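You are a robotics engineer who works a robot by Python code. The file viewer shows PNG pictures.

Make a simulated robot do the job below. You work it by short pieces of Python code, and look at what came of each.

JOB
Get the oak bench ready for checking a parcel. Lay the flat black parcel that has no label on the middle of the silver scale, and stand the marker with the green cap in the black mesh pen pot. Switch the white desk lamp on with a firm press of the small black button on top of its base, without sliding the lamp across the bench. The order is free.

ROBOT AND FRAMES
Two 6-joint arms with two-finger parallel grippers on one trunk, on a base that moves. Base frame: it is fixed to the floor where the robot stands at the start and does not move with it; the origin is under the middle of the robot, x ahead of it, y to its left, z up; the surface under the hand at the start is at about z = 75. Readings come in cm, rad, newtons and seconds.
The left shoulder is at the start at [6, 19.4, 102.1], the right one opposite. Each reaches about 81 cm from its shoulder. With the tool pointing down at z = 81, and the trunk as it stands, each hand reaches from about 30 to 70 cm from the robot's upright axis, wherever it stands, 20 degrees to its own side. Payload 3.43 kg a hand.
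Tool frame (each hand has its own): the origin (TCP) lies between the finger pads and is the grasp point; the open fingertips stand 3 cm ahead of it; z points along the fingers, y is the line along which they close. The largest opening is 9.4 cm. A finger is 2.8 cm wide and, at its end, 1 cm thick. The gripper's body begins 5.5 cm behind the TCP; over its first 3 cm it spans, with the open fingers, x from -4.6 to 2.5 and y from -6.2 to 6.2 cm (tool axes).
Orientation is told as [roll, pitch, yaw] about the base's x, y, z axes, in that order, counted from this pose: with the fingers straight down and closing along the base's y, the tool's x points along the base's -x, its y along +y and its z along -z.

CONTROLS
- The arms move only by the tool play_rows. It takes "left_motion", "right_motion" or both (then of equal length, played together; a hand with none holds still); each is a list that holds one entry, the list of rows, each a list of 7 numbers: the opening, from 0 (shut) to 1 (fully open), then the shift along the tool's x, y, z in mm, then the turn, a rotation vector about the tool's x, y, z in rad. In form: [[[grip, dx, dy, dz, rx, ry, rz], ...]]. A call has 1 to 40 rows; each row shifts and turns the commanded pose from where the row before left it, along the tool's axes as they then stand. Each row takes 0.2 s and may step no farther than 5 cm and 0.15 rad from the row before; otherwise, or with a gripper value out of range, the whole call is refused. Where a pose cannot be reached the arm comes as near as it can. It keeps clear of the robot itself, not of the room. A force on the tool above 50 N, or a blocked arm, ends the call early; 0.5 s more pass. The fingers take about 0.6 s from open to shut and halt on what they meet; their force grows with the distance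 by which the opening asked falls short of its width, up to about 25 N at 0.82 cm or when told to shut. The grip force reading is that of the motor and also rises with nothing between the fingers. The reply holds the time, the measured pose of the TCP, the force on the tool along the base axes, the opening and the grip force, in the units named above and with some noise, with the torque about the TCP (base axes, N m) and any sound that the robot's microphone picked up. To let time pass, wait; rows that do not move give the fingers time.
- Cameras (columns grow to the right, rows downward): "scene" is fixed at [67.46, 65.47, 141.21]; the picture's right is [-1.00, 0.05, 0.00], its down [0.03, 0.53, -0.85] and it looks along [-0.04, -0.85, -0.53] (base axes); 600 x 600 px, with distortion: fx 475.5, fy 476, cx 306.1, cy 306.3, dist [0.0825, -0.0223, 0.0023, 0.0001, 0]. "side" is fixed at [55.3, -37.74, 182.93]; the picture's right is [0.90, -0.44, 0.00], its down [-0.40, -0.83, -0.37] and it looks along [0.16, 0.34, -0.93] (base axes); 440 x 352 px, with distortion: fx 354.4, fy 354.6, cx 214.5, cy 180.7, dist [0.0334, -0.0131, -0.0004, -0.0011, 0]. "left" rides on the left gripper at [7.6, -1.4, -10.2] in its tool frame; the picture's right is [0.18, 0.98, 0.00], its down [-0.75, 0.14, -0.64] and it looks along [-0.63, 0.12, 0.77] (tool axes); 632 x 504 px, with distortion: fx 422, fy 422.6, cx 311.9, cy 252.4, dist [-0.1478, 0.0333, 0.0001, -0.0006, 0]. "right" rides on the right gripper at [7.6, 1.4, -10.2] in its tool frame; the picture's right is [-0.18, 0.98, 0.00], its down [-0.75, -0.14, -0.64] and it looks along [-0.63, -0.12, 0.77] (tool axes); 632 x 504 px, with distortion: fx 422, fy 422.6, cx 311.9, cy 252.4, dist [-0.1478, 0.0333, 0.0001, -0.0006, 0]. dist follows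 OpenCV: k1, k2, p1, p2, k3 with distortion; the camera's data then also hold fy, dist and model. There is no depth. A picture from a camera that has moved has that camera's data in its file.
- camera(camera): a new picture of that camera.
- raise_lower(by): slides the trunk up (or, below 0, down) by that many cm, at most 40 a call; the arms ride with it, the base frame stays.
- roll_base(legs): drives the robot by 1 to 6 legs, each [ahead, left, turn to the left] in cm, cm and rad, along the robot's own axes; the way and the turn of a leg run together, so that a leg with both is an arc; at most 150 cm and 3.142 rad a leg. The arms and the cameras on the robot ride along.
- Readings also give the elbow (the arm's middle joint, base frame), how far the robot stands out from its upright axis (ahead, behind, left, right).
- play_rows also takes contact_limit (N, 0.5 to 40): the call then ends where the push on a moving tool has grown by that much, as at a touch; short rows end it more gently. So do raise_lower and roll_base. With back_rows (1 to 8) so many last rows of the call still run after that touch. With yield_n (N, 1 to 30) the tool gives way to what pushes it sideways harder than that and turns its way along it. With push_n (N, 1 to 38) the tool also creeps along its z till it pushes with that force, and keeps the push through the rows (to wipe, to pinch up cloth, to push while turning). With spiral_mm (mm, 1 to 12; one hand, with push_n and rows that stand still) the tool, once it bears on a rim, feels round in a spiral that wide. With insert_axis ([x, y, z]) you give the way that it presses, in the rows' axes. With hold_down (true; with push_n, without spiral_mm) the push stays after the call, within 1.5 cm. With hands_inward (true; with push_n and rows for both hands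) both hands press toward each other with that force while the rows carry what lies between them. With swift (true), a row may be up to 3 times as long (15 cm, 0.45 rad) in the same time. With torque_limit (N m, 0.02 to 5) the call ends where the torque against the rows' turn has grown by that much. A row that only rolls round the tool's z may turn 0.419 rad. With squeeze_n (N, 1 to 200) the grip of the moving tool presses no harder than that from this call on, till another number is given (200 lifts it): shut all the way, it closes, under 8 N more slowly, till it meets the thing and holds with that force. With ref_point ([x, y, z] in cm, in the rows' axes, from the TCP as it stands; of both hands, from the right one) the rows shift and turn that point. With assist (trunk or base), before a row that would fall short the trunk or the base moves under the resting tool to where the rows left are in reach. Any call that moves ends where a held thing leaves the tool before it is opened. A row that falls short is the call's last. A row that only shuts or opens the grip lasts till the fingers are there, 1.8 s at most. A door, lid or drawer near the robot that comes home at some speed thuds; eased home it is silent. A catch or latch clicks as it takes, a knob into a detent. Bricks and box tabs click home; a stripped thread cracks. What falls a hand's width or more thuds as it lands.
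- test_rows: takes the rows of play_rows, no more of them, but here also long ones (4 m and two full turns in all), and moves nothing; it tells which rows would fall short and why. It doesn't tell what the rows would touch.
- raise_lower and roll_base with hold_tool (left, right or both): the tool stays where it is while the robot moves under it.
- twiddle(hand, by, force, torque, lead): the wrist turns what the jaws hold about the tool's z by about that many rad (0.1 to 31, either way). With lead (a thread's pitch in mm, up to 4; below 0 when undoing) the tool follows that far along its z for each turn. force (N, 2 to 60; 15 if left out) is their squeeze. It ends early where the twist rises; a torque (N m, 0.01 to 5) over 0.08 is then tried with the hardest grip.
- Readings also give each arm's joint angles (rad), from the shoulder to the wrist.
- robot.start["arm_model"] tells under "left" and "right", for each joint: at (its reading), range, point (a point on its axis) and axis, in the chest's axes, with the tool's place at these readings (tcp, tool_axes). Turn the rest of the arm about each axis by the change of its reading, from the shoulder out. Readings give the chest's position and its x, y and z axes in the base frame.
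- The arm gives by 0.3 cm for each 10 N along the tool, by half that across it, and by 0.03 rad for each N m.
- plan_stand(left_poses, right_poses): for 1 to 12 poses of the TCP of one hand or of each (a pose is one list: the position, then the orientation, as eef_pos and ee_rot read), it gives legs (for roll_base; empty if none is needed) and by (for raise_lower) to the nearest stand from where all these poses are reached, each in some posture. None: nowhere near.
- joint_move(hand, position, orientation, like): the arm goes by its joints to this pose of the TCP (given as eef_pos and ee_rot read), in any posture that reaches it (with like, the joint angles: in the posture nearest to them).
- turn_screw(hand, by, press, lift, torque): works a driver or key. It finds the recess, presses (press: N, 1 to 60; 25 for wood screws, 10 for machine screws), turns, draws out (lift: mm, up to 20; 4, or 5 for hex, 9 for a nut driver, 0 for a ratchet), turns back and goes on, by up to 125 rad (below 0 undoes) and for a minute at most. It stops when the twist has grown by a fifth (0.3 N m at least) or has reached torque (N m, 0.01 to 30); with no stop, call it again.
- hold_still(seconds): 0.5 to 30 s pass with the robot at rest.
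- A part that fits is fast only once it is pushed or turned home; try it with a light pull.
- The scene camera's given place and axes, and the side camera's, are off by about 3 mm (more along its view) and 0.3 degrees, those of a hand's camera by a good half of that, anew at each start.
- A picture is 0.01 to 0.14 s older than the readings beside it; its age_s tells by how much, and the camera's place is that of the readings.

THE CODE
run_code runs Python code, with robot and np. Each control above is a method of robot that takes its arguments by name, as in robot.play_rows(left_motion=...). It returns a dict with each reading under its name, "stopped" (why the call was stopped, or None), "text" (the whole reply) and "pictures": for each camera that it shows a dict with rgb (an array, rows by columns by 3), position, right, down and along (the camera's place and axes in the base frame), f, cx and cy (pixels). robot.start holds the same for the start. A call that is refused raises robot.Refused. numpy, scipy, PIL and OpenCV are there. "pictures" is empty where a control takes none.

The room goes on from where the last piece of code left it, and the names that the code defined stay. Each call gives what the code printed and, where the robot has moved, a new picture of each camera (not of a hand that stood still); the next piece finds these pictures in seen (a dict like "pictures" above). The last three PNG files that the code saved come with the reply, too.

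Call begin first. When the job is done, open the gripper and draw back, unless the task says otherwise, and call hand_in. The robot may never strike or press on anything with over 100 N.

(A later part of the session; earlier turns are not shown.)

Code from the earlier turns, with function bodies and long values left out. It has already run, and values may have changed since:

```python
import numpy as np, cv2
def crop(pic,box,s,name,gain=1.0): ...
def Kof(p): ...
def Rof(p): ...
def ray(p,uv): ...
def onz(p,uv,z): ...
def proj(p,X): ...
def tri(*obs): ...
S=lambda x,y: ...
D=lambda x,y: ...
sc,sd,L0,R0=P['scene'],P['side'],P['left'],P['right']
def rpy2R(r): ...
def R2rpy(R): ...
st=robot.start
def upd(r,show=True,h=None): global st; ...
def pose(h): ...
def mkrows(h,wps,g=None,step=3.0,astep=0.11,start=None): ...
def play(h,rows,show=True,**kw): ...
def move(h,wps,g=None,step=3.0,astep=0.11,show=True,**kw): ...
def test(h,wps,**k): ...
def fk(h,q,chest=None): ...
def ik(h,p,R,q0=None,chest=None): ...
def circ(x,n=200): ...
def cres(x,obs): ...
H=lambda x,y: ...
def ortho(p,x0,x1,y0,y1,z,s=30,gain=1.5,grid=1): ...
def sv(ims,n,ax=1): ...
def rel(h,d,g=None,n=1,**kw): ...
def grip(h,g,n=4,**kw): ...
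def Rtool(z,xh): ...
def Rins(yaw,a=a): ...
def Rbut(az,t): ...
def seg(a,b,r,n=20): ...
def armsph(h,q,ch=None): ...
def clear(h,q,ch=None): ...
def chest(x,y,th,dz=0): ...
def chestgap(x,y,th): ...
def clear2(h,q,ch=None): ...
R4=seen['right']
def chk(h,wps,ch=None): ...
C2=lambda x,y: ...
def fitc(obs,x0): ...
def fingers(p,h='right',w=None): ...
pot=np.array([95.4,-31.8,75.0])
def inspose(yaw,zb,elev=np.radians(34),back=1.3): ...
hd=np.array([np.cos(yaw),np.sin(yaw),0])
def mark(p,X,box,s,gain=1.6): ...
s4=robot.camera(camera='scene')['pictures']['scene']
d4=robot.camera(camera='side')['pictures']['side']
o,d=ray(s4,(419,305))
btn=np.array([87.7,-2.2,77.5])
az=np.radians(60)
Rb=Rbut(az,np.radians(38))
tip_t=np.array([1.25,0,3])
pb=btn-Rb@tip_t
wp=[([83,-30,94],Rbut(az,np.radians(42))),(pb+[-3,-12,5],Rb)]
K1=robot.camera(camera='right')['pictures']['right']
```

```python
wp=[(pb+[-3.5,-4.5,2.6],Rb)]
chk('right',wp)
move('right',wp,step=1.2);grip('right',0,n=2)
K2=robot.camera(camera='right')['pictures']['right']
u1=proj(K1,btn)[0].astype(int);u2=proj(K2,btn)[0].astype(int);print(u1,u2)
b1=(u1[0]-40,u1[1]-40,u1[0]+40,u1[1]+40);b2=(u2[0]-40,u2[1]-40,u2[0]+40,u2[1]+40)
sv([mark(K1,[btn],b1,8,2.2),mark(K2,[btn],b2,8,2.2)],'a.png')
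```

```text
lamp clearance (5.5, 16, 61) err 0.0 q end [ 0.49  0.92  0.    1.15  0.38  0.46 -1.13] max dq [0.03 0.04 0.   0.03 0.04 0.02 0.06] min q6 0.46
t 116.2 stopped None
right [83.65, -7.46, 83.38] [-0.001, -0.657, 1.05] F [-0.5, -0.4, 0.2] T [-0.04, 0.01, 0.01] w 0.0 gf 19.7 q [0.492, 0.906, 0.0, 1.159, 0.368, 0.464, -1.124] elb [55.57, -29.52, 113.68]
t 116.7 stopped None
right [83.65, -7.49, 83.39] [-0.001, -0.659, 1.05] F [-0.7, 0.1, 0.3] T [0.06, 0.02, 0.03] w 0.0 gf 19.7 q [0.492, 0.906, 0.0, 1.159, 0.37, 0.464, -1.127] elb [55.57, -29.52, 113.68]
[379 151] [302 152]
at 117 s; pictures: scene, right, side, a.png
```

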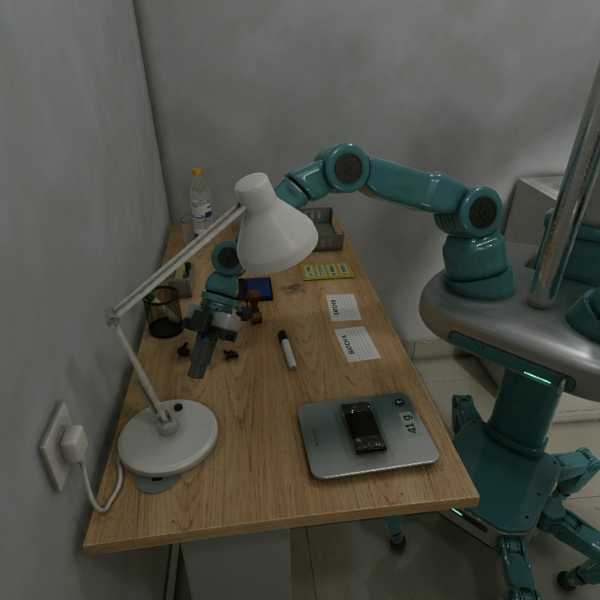

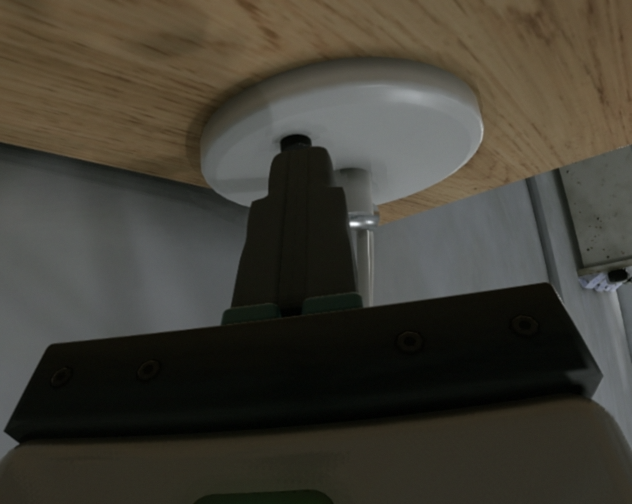

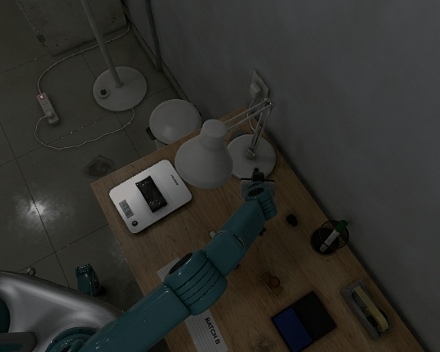

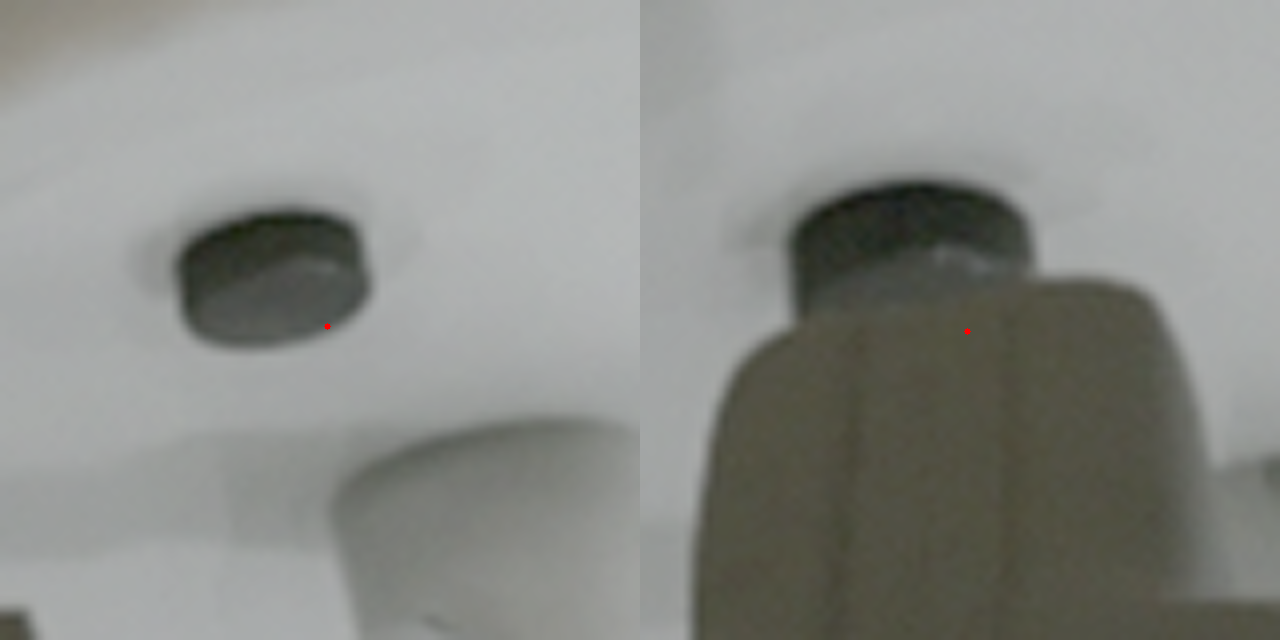

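```python
k1=(b1[0]+278/8-.5,b1[1]+303/8-.5);k2=(b2[0]+275/8-.5,b2[1]+302/8-.5)
print(tri((K1,k1),(K2,k2)))
print(tri((K1,k1),(K2,k2),(R4,(594,294))))
print(tri((K1,k1),(K2,k2),(sd,D(499,300)),(sc,S(295,739))))
for z in (77.0,77.3,77.6): print(onz(K1,k1,z),onz(K2,k2,z))
t,R=pose('right')
# fingertip edge as seen
o,d=ray(K2,(b2[0]+(930-640)/8-.5,b2[1]+300/8-.5));ot=R.T@(o-t);dt=R.T@d;print('tip edge',[ot+dt*(z-ot[2])/dt[2] for z in (2.8,3.0)])
```

```text
(array([88.15, -2.11, 77.09]), [0.0, 0.0])
(array([87.81, -2.58, 77.24]), [0.15, 0.13, 0.25])
(array([87.88, -2.32, 77.42]), [0.22, 0.17, 0.49, 0.33])
[88.24 -1.93 77.  ] [88.26 -1.96 77.  ]
[87.95 -2.51 77.3 ] [87.9  -2.44 77.3 ]
[87.67 -3.09 77.6 ] [87.53 -2.91 77.6 ]
tip edge [array([ 1.43, -0.32,  2.8 ]), array([ 1.34, -0.34,  3.  ])]
at 117 s; pictures: none, as the robot has not moved
```

```python
btn=np.array([87.92,-2.42,77.3]);tip_t=np.array([1.33,-0.25,3.0])
pb=btn-Rb@tip_t
wp=[(pb+[0,0,1.0],Rb)]
chk('right',wp)
move('right',wp,step=0.6,contact_limit=4);grip('right',0,n=2)
t,R=pose('right');print('tip',t+R@tip_t)
K3=robot.camera(camera='right')['pictures']['right'];s5=robot.camera(camera='scene')['pictures']['scene'];d5=robot.camera(camera='side')['pictures']['side']
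sv([mark(K3,[btn,t+R@tip_t],(250,80,350,180),6,2.2),mark(s5,[btn,t+R@tip_t],(150,365,210,425),10,1.6)],'a.png')
crop(d5,(170,110,320,260),5,'b.png',1.8)
```

```text
lamp clearance (4.3, 15, 61) err 0.0 q end [ 0.45  1.19  0.    0.65  0.23  0.67 -0.93] max dq [0.01 0.09 0.   0.17 0.04 0.07 0.05] min q6 0.5
t 119.8 stopped None
right [87.22, -2.98, 81.44] [0.0, -0.658, 1.042] F [1.2, -0.2, -0.6] T [0.0, -0.04, -0.01] w 0.0 gf 19.7 q [0.449, 1.189, 0.0, 0.651, 0.215, 0.667, -0.92] elb [56.2, -25.13, 105.81]
t 120.3 stopped None
right [87.23, -2.99, 81.45] [0.0, -0.658, 1.042] F [1.2, -0.2, -0.1] T [0.01, 0.01, 0.0] w 0.0 gf 20.0 q [0.449, 1.189, 0.0, 0.653, 0.215, 0.665, -0.92] elb [56.2, -25.13, 105.81]
tip [87.84 -2.44 78.26]
at 120 s; pictures: scene, right, side, a.png, b.png
```

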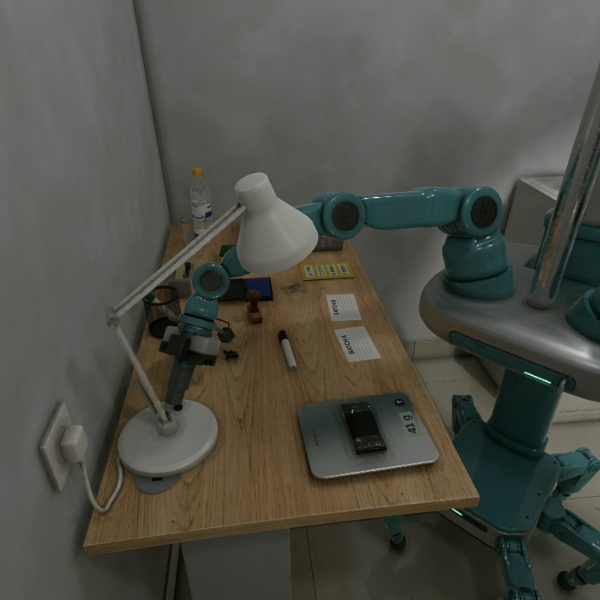

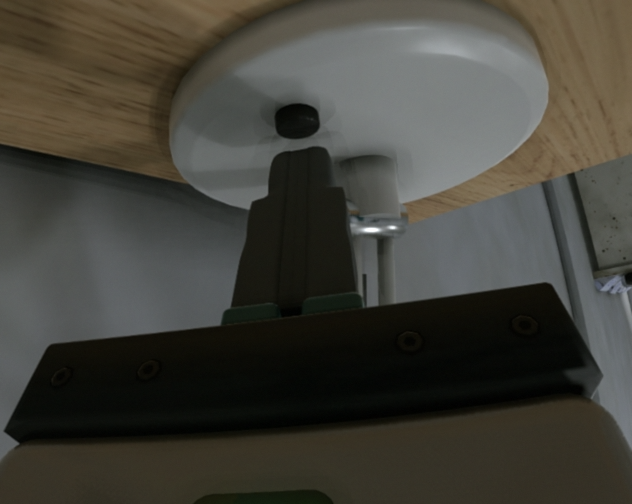

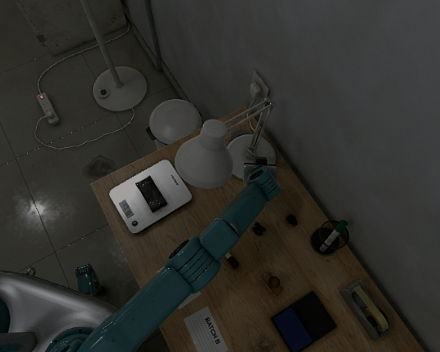

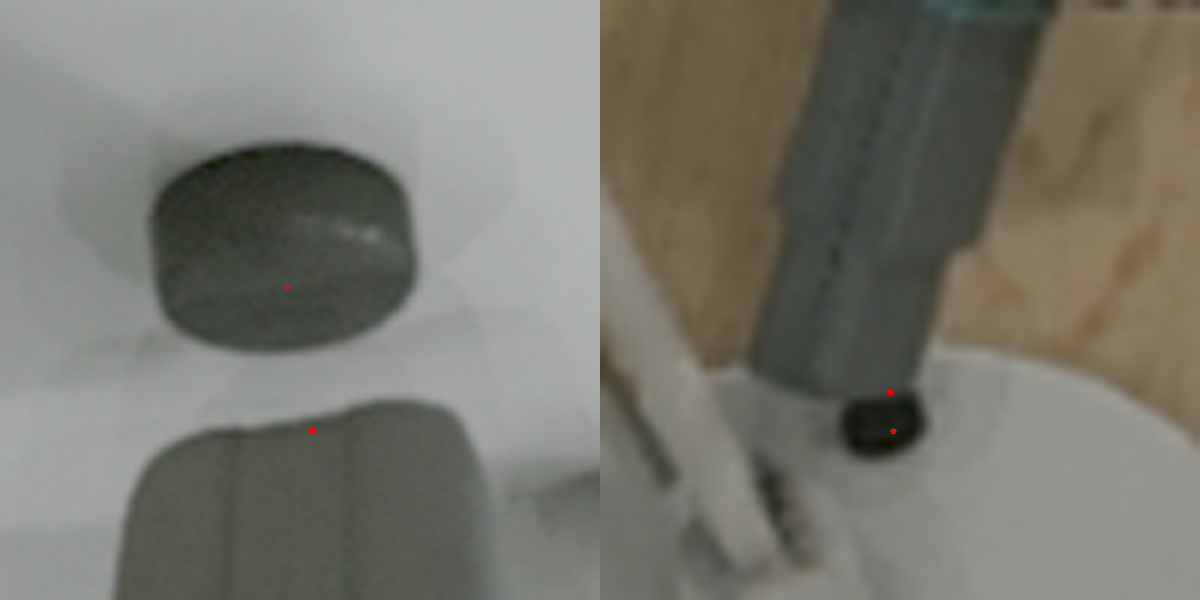

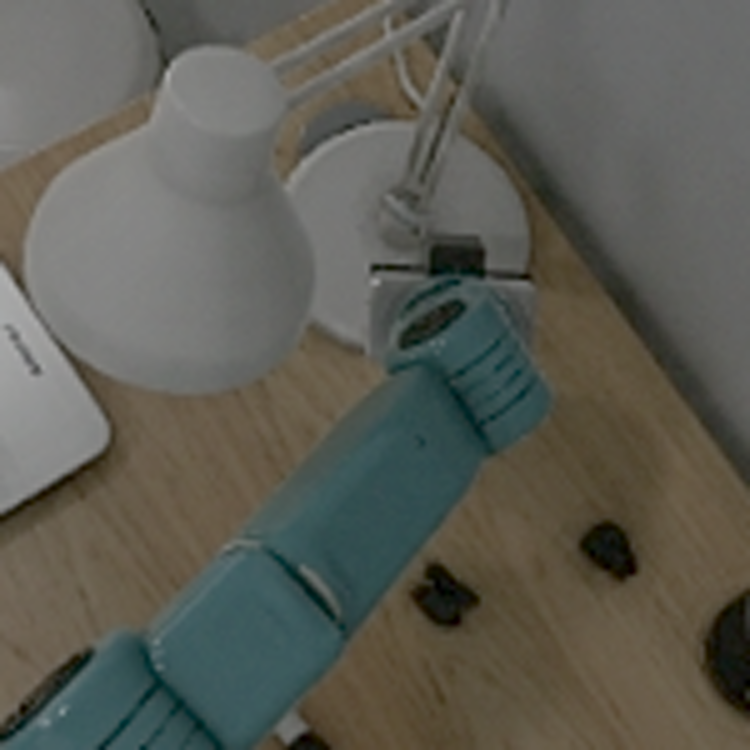

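```python
r=rel('right',[0.08,0.05,-1.3],n=13,contact_limit=2.5)
t,R=pose('right');print('tip',t+R@tip_t)
K4=robot.camera(camera='right')['pictures']['right'];s5=robot.camera(camera='scene')['pictures']['scene']
sv([mark(K4,[btn,t+R@tip_t],(250,80,350,180),6,2.2),mark(s5,[btn,t+R@tip_t],(150,365,210,425),10,1.6)],'a.png')
```

```text
t 123.3 stopped stopped in row 12 (right hand): the force on the tool changed by as much as was asked; the commanded pose now lies on the row's line, as far along as the tool got
right [87.31, -2.79, 80.51] [0.0, -0.66, 1.042] F [-0.3, 0.1, 2.5] T [0.03, 0.01, -0.04] w 0.0 gf 19.8 q [0.452, 1.211, 0.0, 0.63, 0.22, 0.663, -0.927] elb [56.31, -24.99, 104.95]
heard: click
tip [87.92 -2.24 77.32]
at 123 s; pictures: scene, right, side, a.png
```

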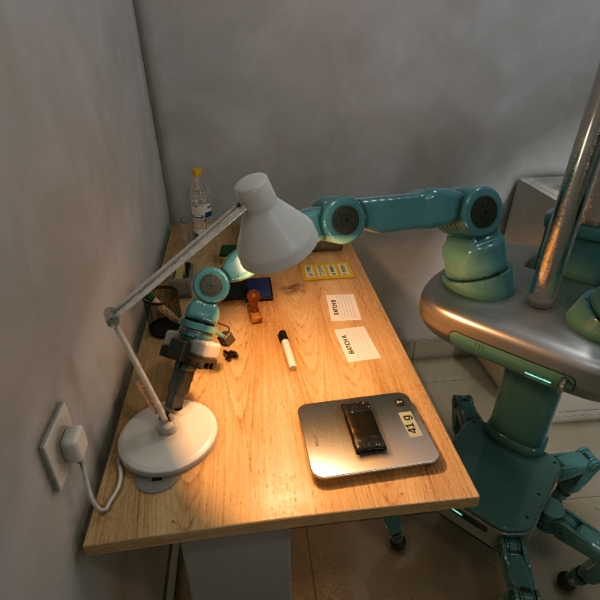

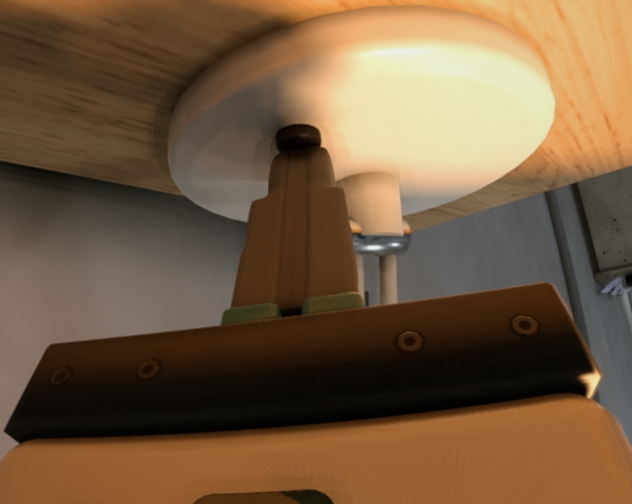

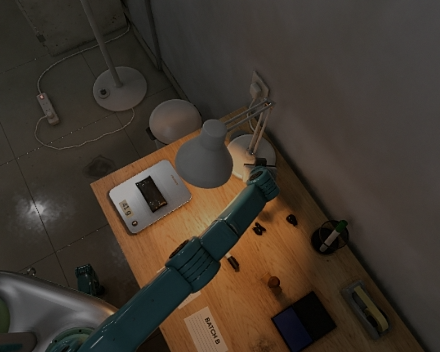

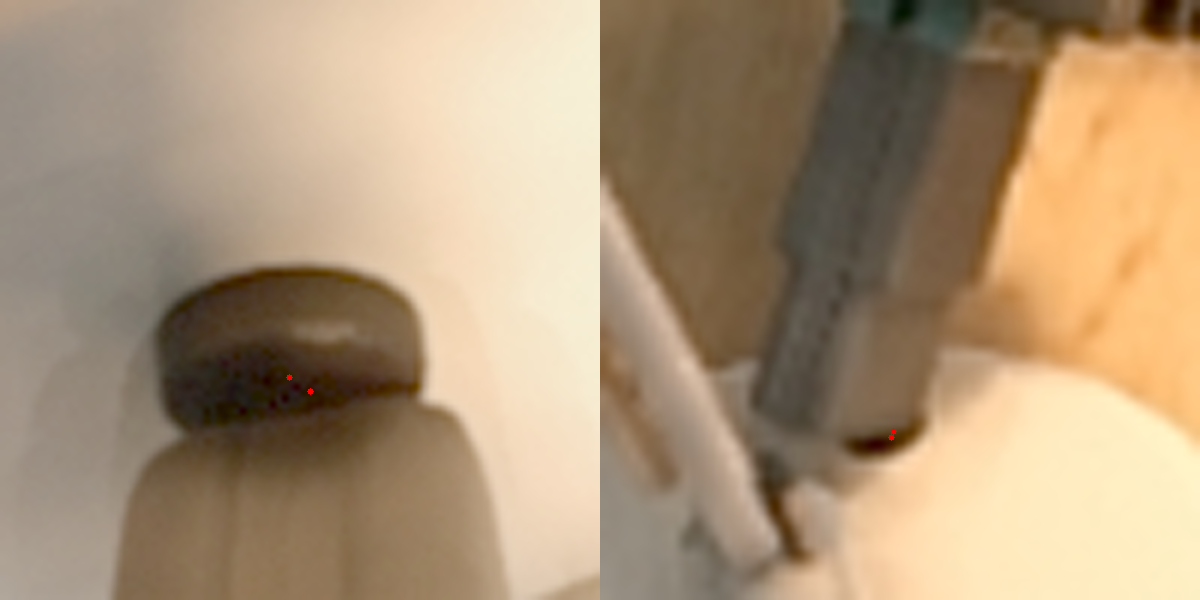

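```python
rel('right',[0,0,1.5],n=3)
wp=[(pb+[-3.5,-4.5,2.6],Rb),(pb+[-3,-12,5],Rb),([80,-30,94],Rb),([66,-38,100],rpy2R([0,-0.2,0.5])),([55,-38,104],rpy2R([0,0,0.3]))]
chk('right',wp);test('right',wp)
move('right',wp,step=2,astep=0.08)
grip('right',1.0,n=5,squeeze_n=200)
upd(robot.hold_still(seconds=3))
sF=robot.camera(camera='scene')['pictures']['scene'];dF=robot.camera(camera='side')['pictures']['side']
def cr(p,box,s,g):
    x0,y0,x1,y1=box;return cv2.resize((255*(p['rgb'][y0:y1,x0:x1]/255)**(1/g)).astype(np.uint8),None,fx=s,fy=s,interpolation=cv2.INTER_CUBIC)
sv([cr(sc,(80,160,480,560),2,1.3),cr(sF,(80,160,480,560),2,1.0)],'a.png')
sv([cr(sd,(90,70,420,352),2,1.5),cr(dF,(90,70,420,352),2,1.3)],'b.png')
sv([ortho(p,39,69,-7,18,77.5,s=20,gain=1.1) for p in (dF,sF)],'c.png')
```

```text
t 124.2 stopped None
right [87.38, -2.97, 81.84] [0.0, -0.658, 1.042] F [0.1, 0.1, 1.9] T [0.01, -0.06, 0.01] w 0.0 gf 19.9 q [0.447, 1.185, 0.0, 0.641, 0.209, 0.679, -0.911] elb [56.24, -25.1, 105.95]
lamp clearance (4.2, 15, 61) err 0.0 q end [ 0.68 -0.28  0.    2.07 -0.3   1.15 -0.07] max dq [0.03 0.08 0.   0.16 0.1  0.07 0.14] min q6 0.46
every row is in reach
t 130.8 stopped None
right [55.0, -38.04, 103.8] [0.002, -0.005, 0.3] F [0.5, 0.0, 0.1] T [-0.04, 0.01, 0.0] w 0.0 gf 19.2 q [0.693, -0.288, 0.0, 2.07, -0.291, 1.141, -0.089] elb [28.36, -42.99, 133.36]
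t 132.8 stopped None
right [55.0, -38.05, 103.79] [0.004, -0.002, 0.3] F [-0.3, -0.2, -0.4] T [-0.05, -0.01, 0.03] w 9.36 gf 0.0 q [0.693, -0.284, 0.0, 2.066, -0.29, 1.145, -0.089] elb [28.39, -43.18, 132.9]
t 135.8 stopped None
left [5.02, 17.93, 107.84] [-0.003, -0.005, 0.813] F [0.5, -0.2, 0.1] T [-0.01, 0.03, -0.02] w 9.4 gf 0.2 q [0.122, -0.244, 0.0, 2.037, -0.356, 1.316, -0.038] elb [-13.22, -3.98, 132.32]
right [55.0, -38.06, 103.79] [0.004, -0.002, 0.3] F [-0.7, -0.3, 0.0] T [0.0, -0.01, -0.02] w 9.36 gf 0.0 q [0.693, -0.284, 0.0, 2.066, -0.29, 1.145, -0.089] elb [28.39, -43.18, 132.9]
at 136 s; pictures: scene, right, side, a.png, b.png, c.png
```

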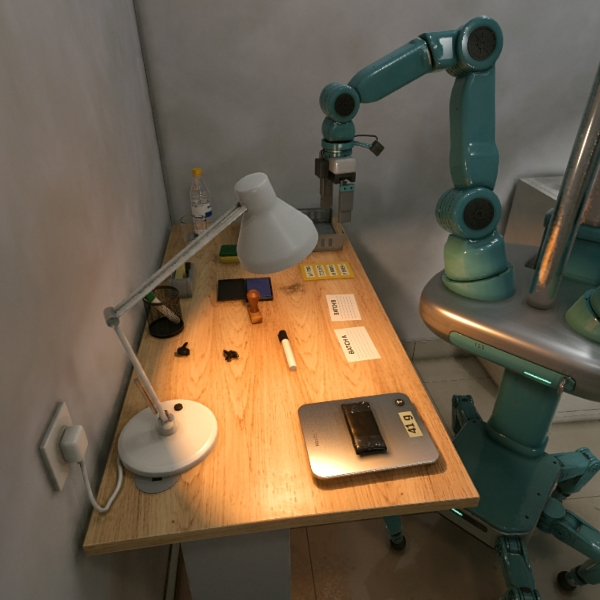

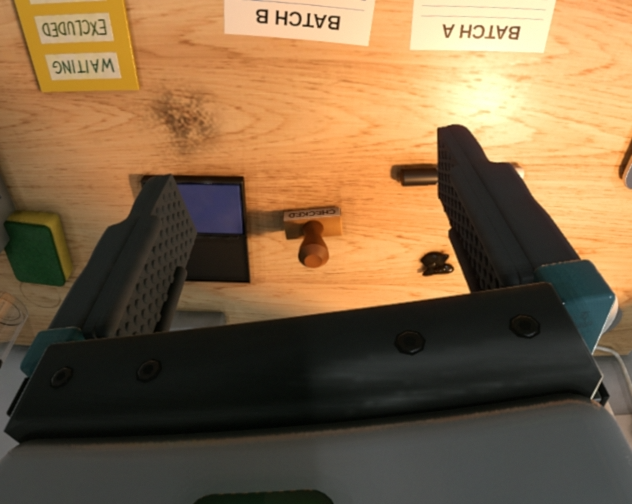

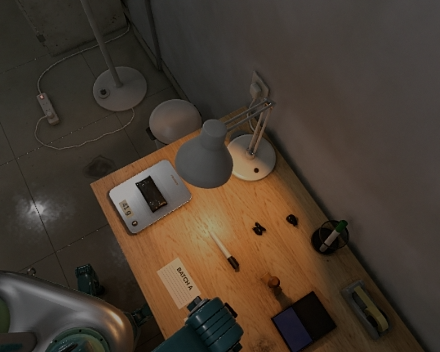

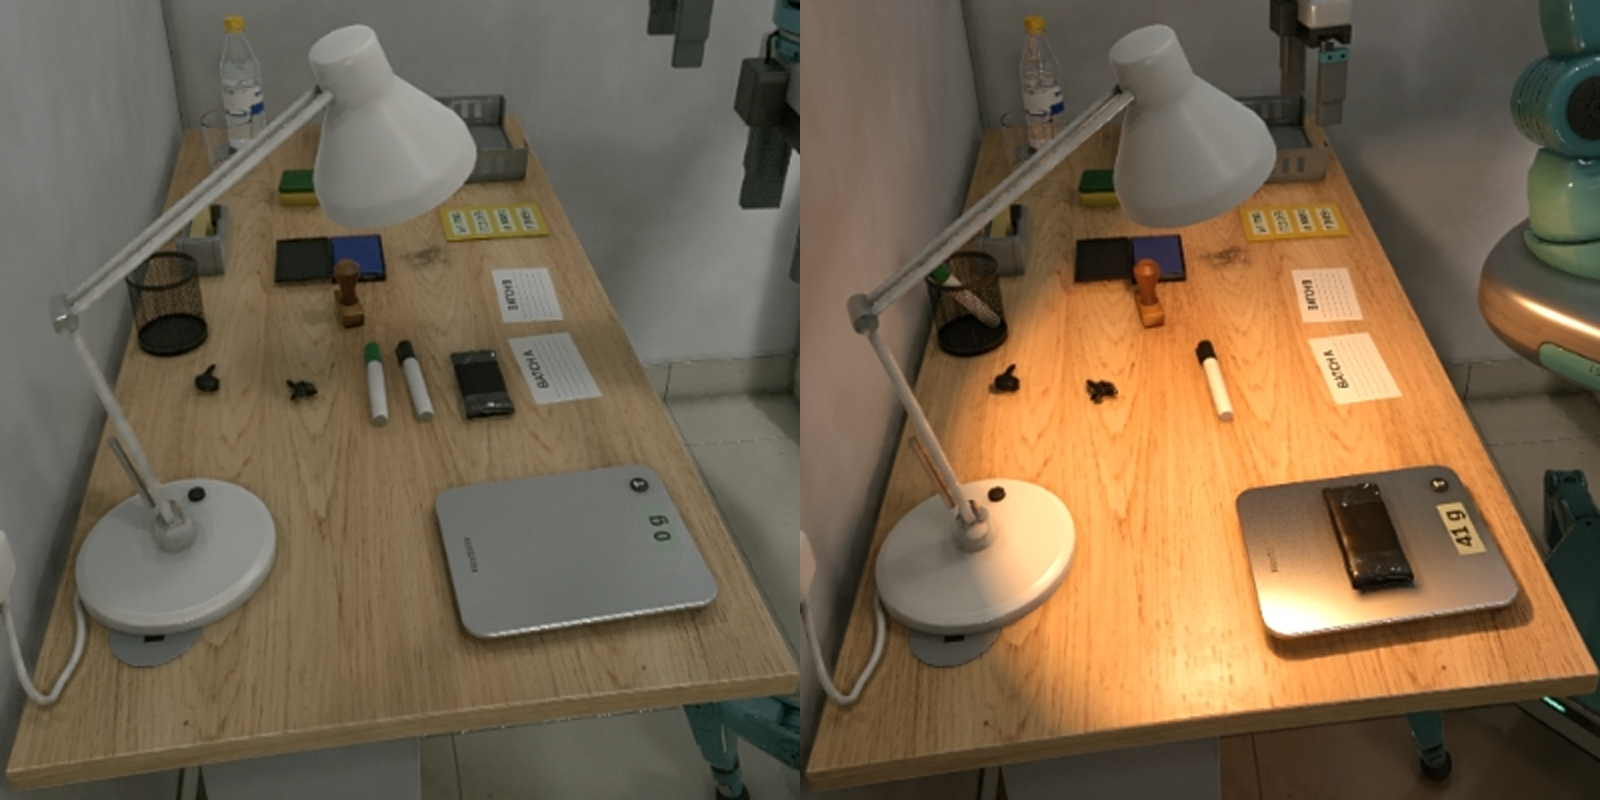

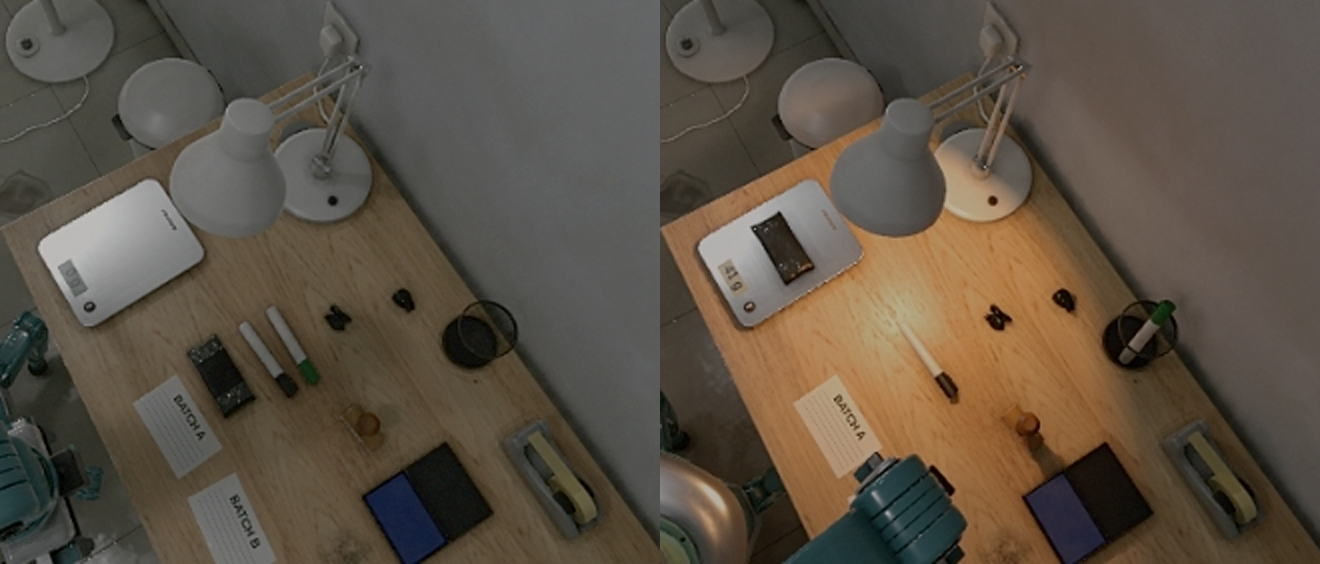

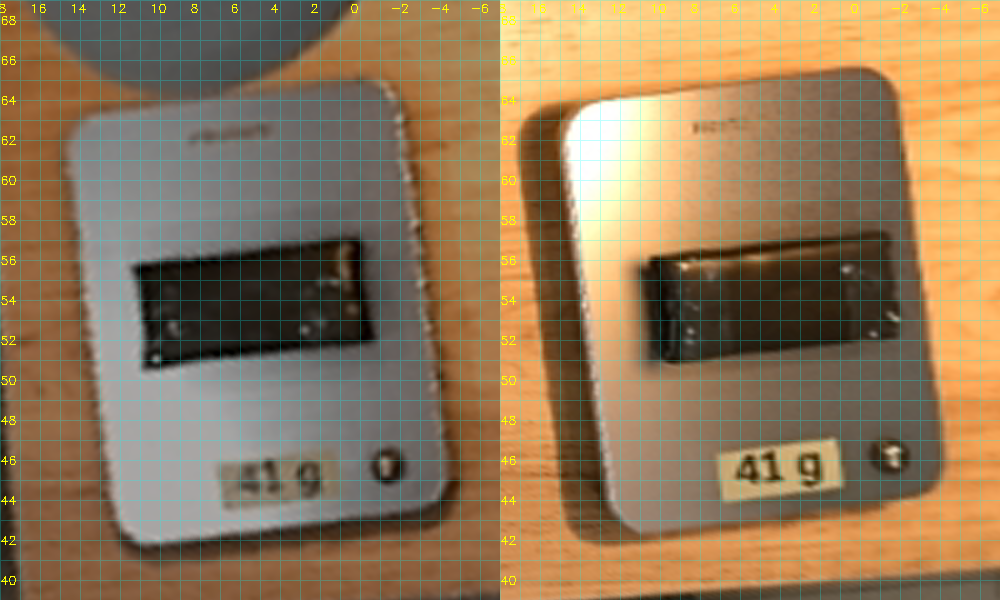

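Request:
hand_in()

```text
Handed in.
```

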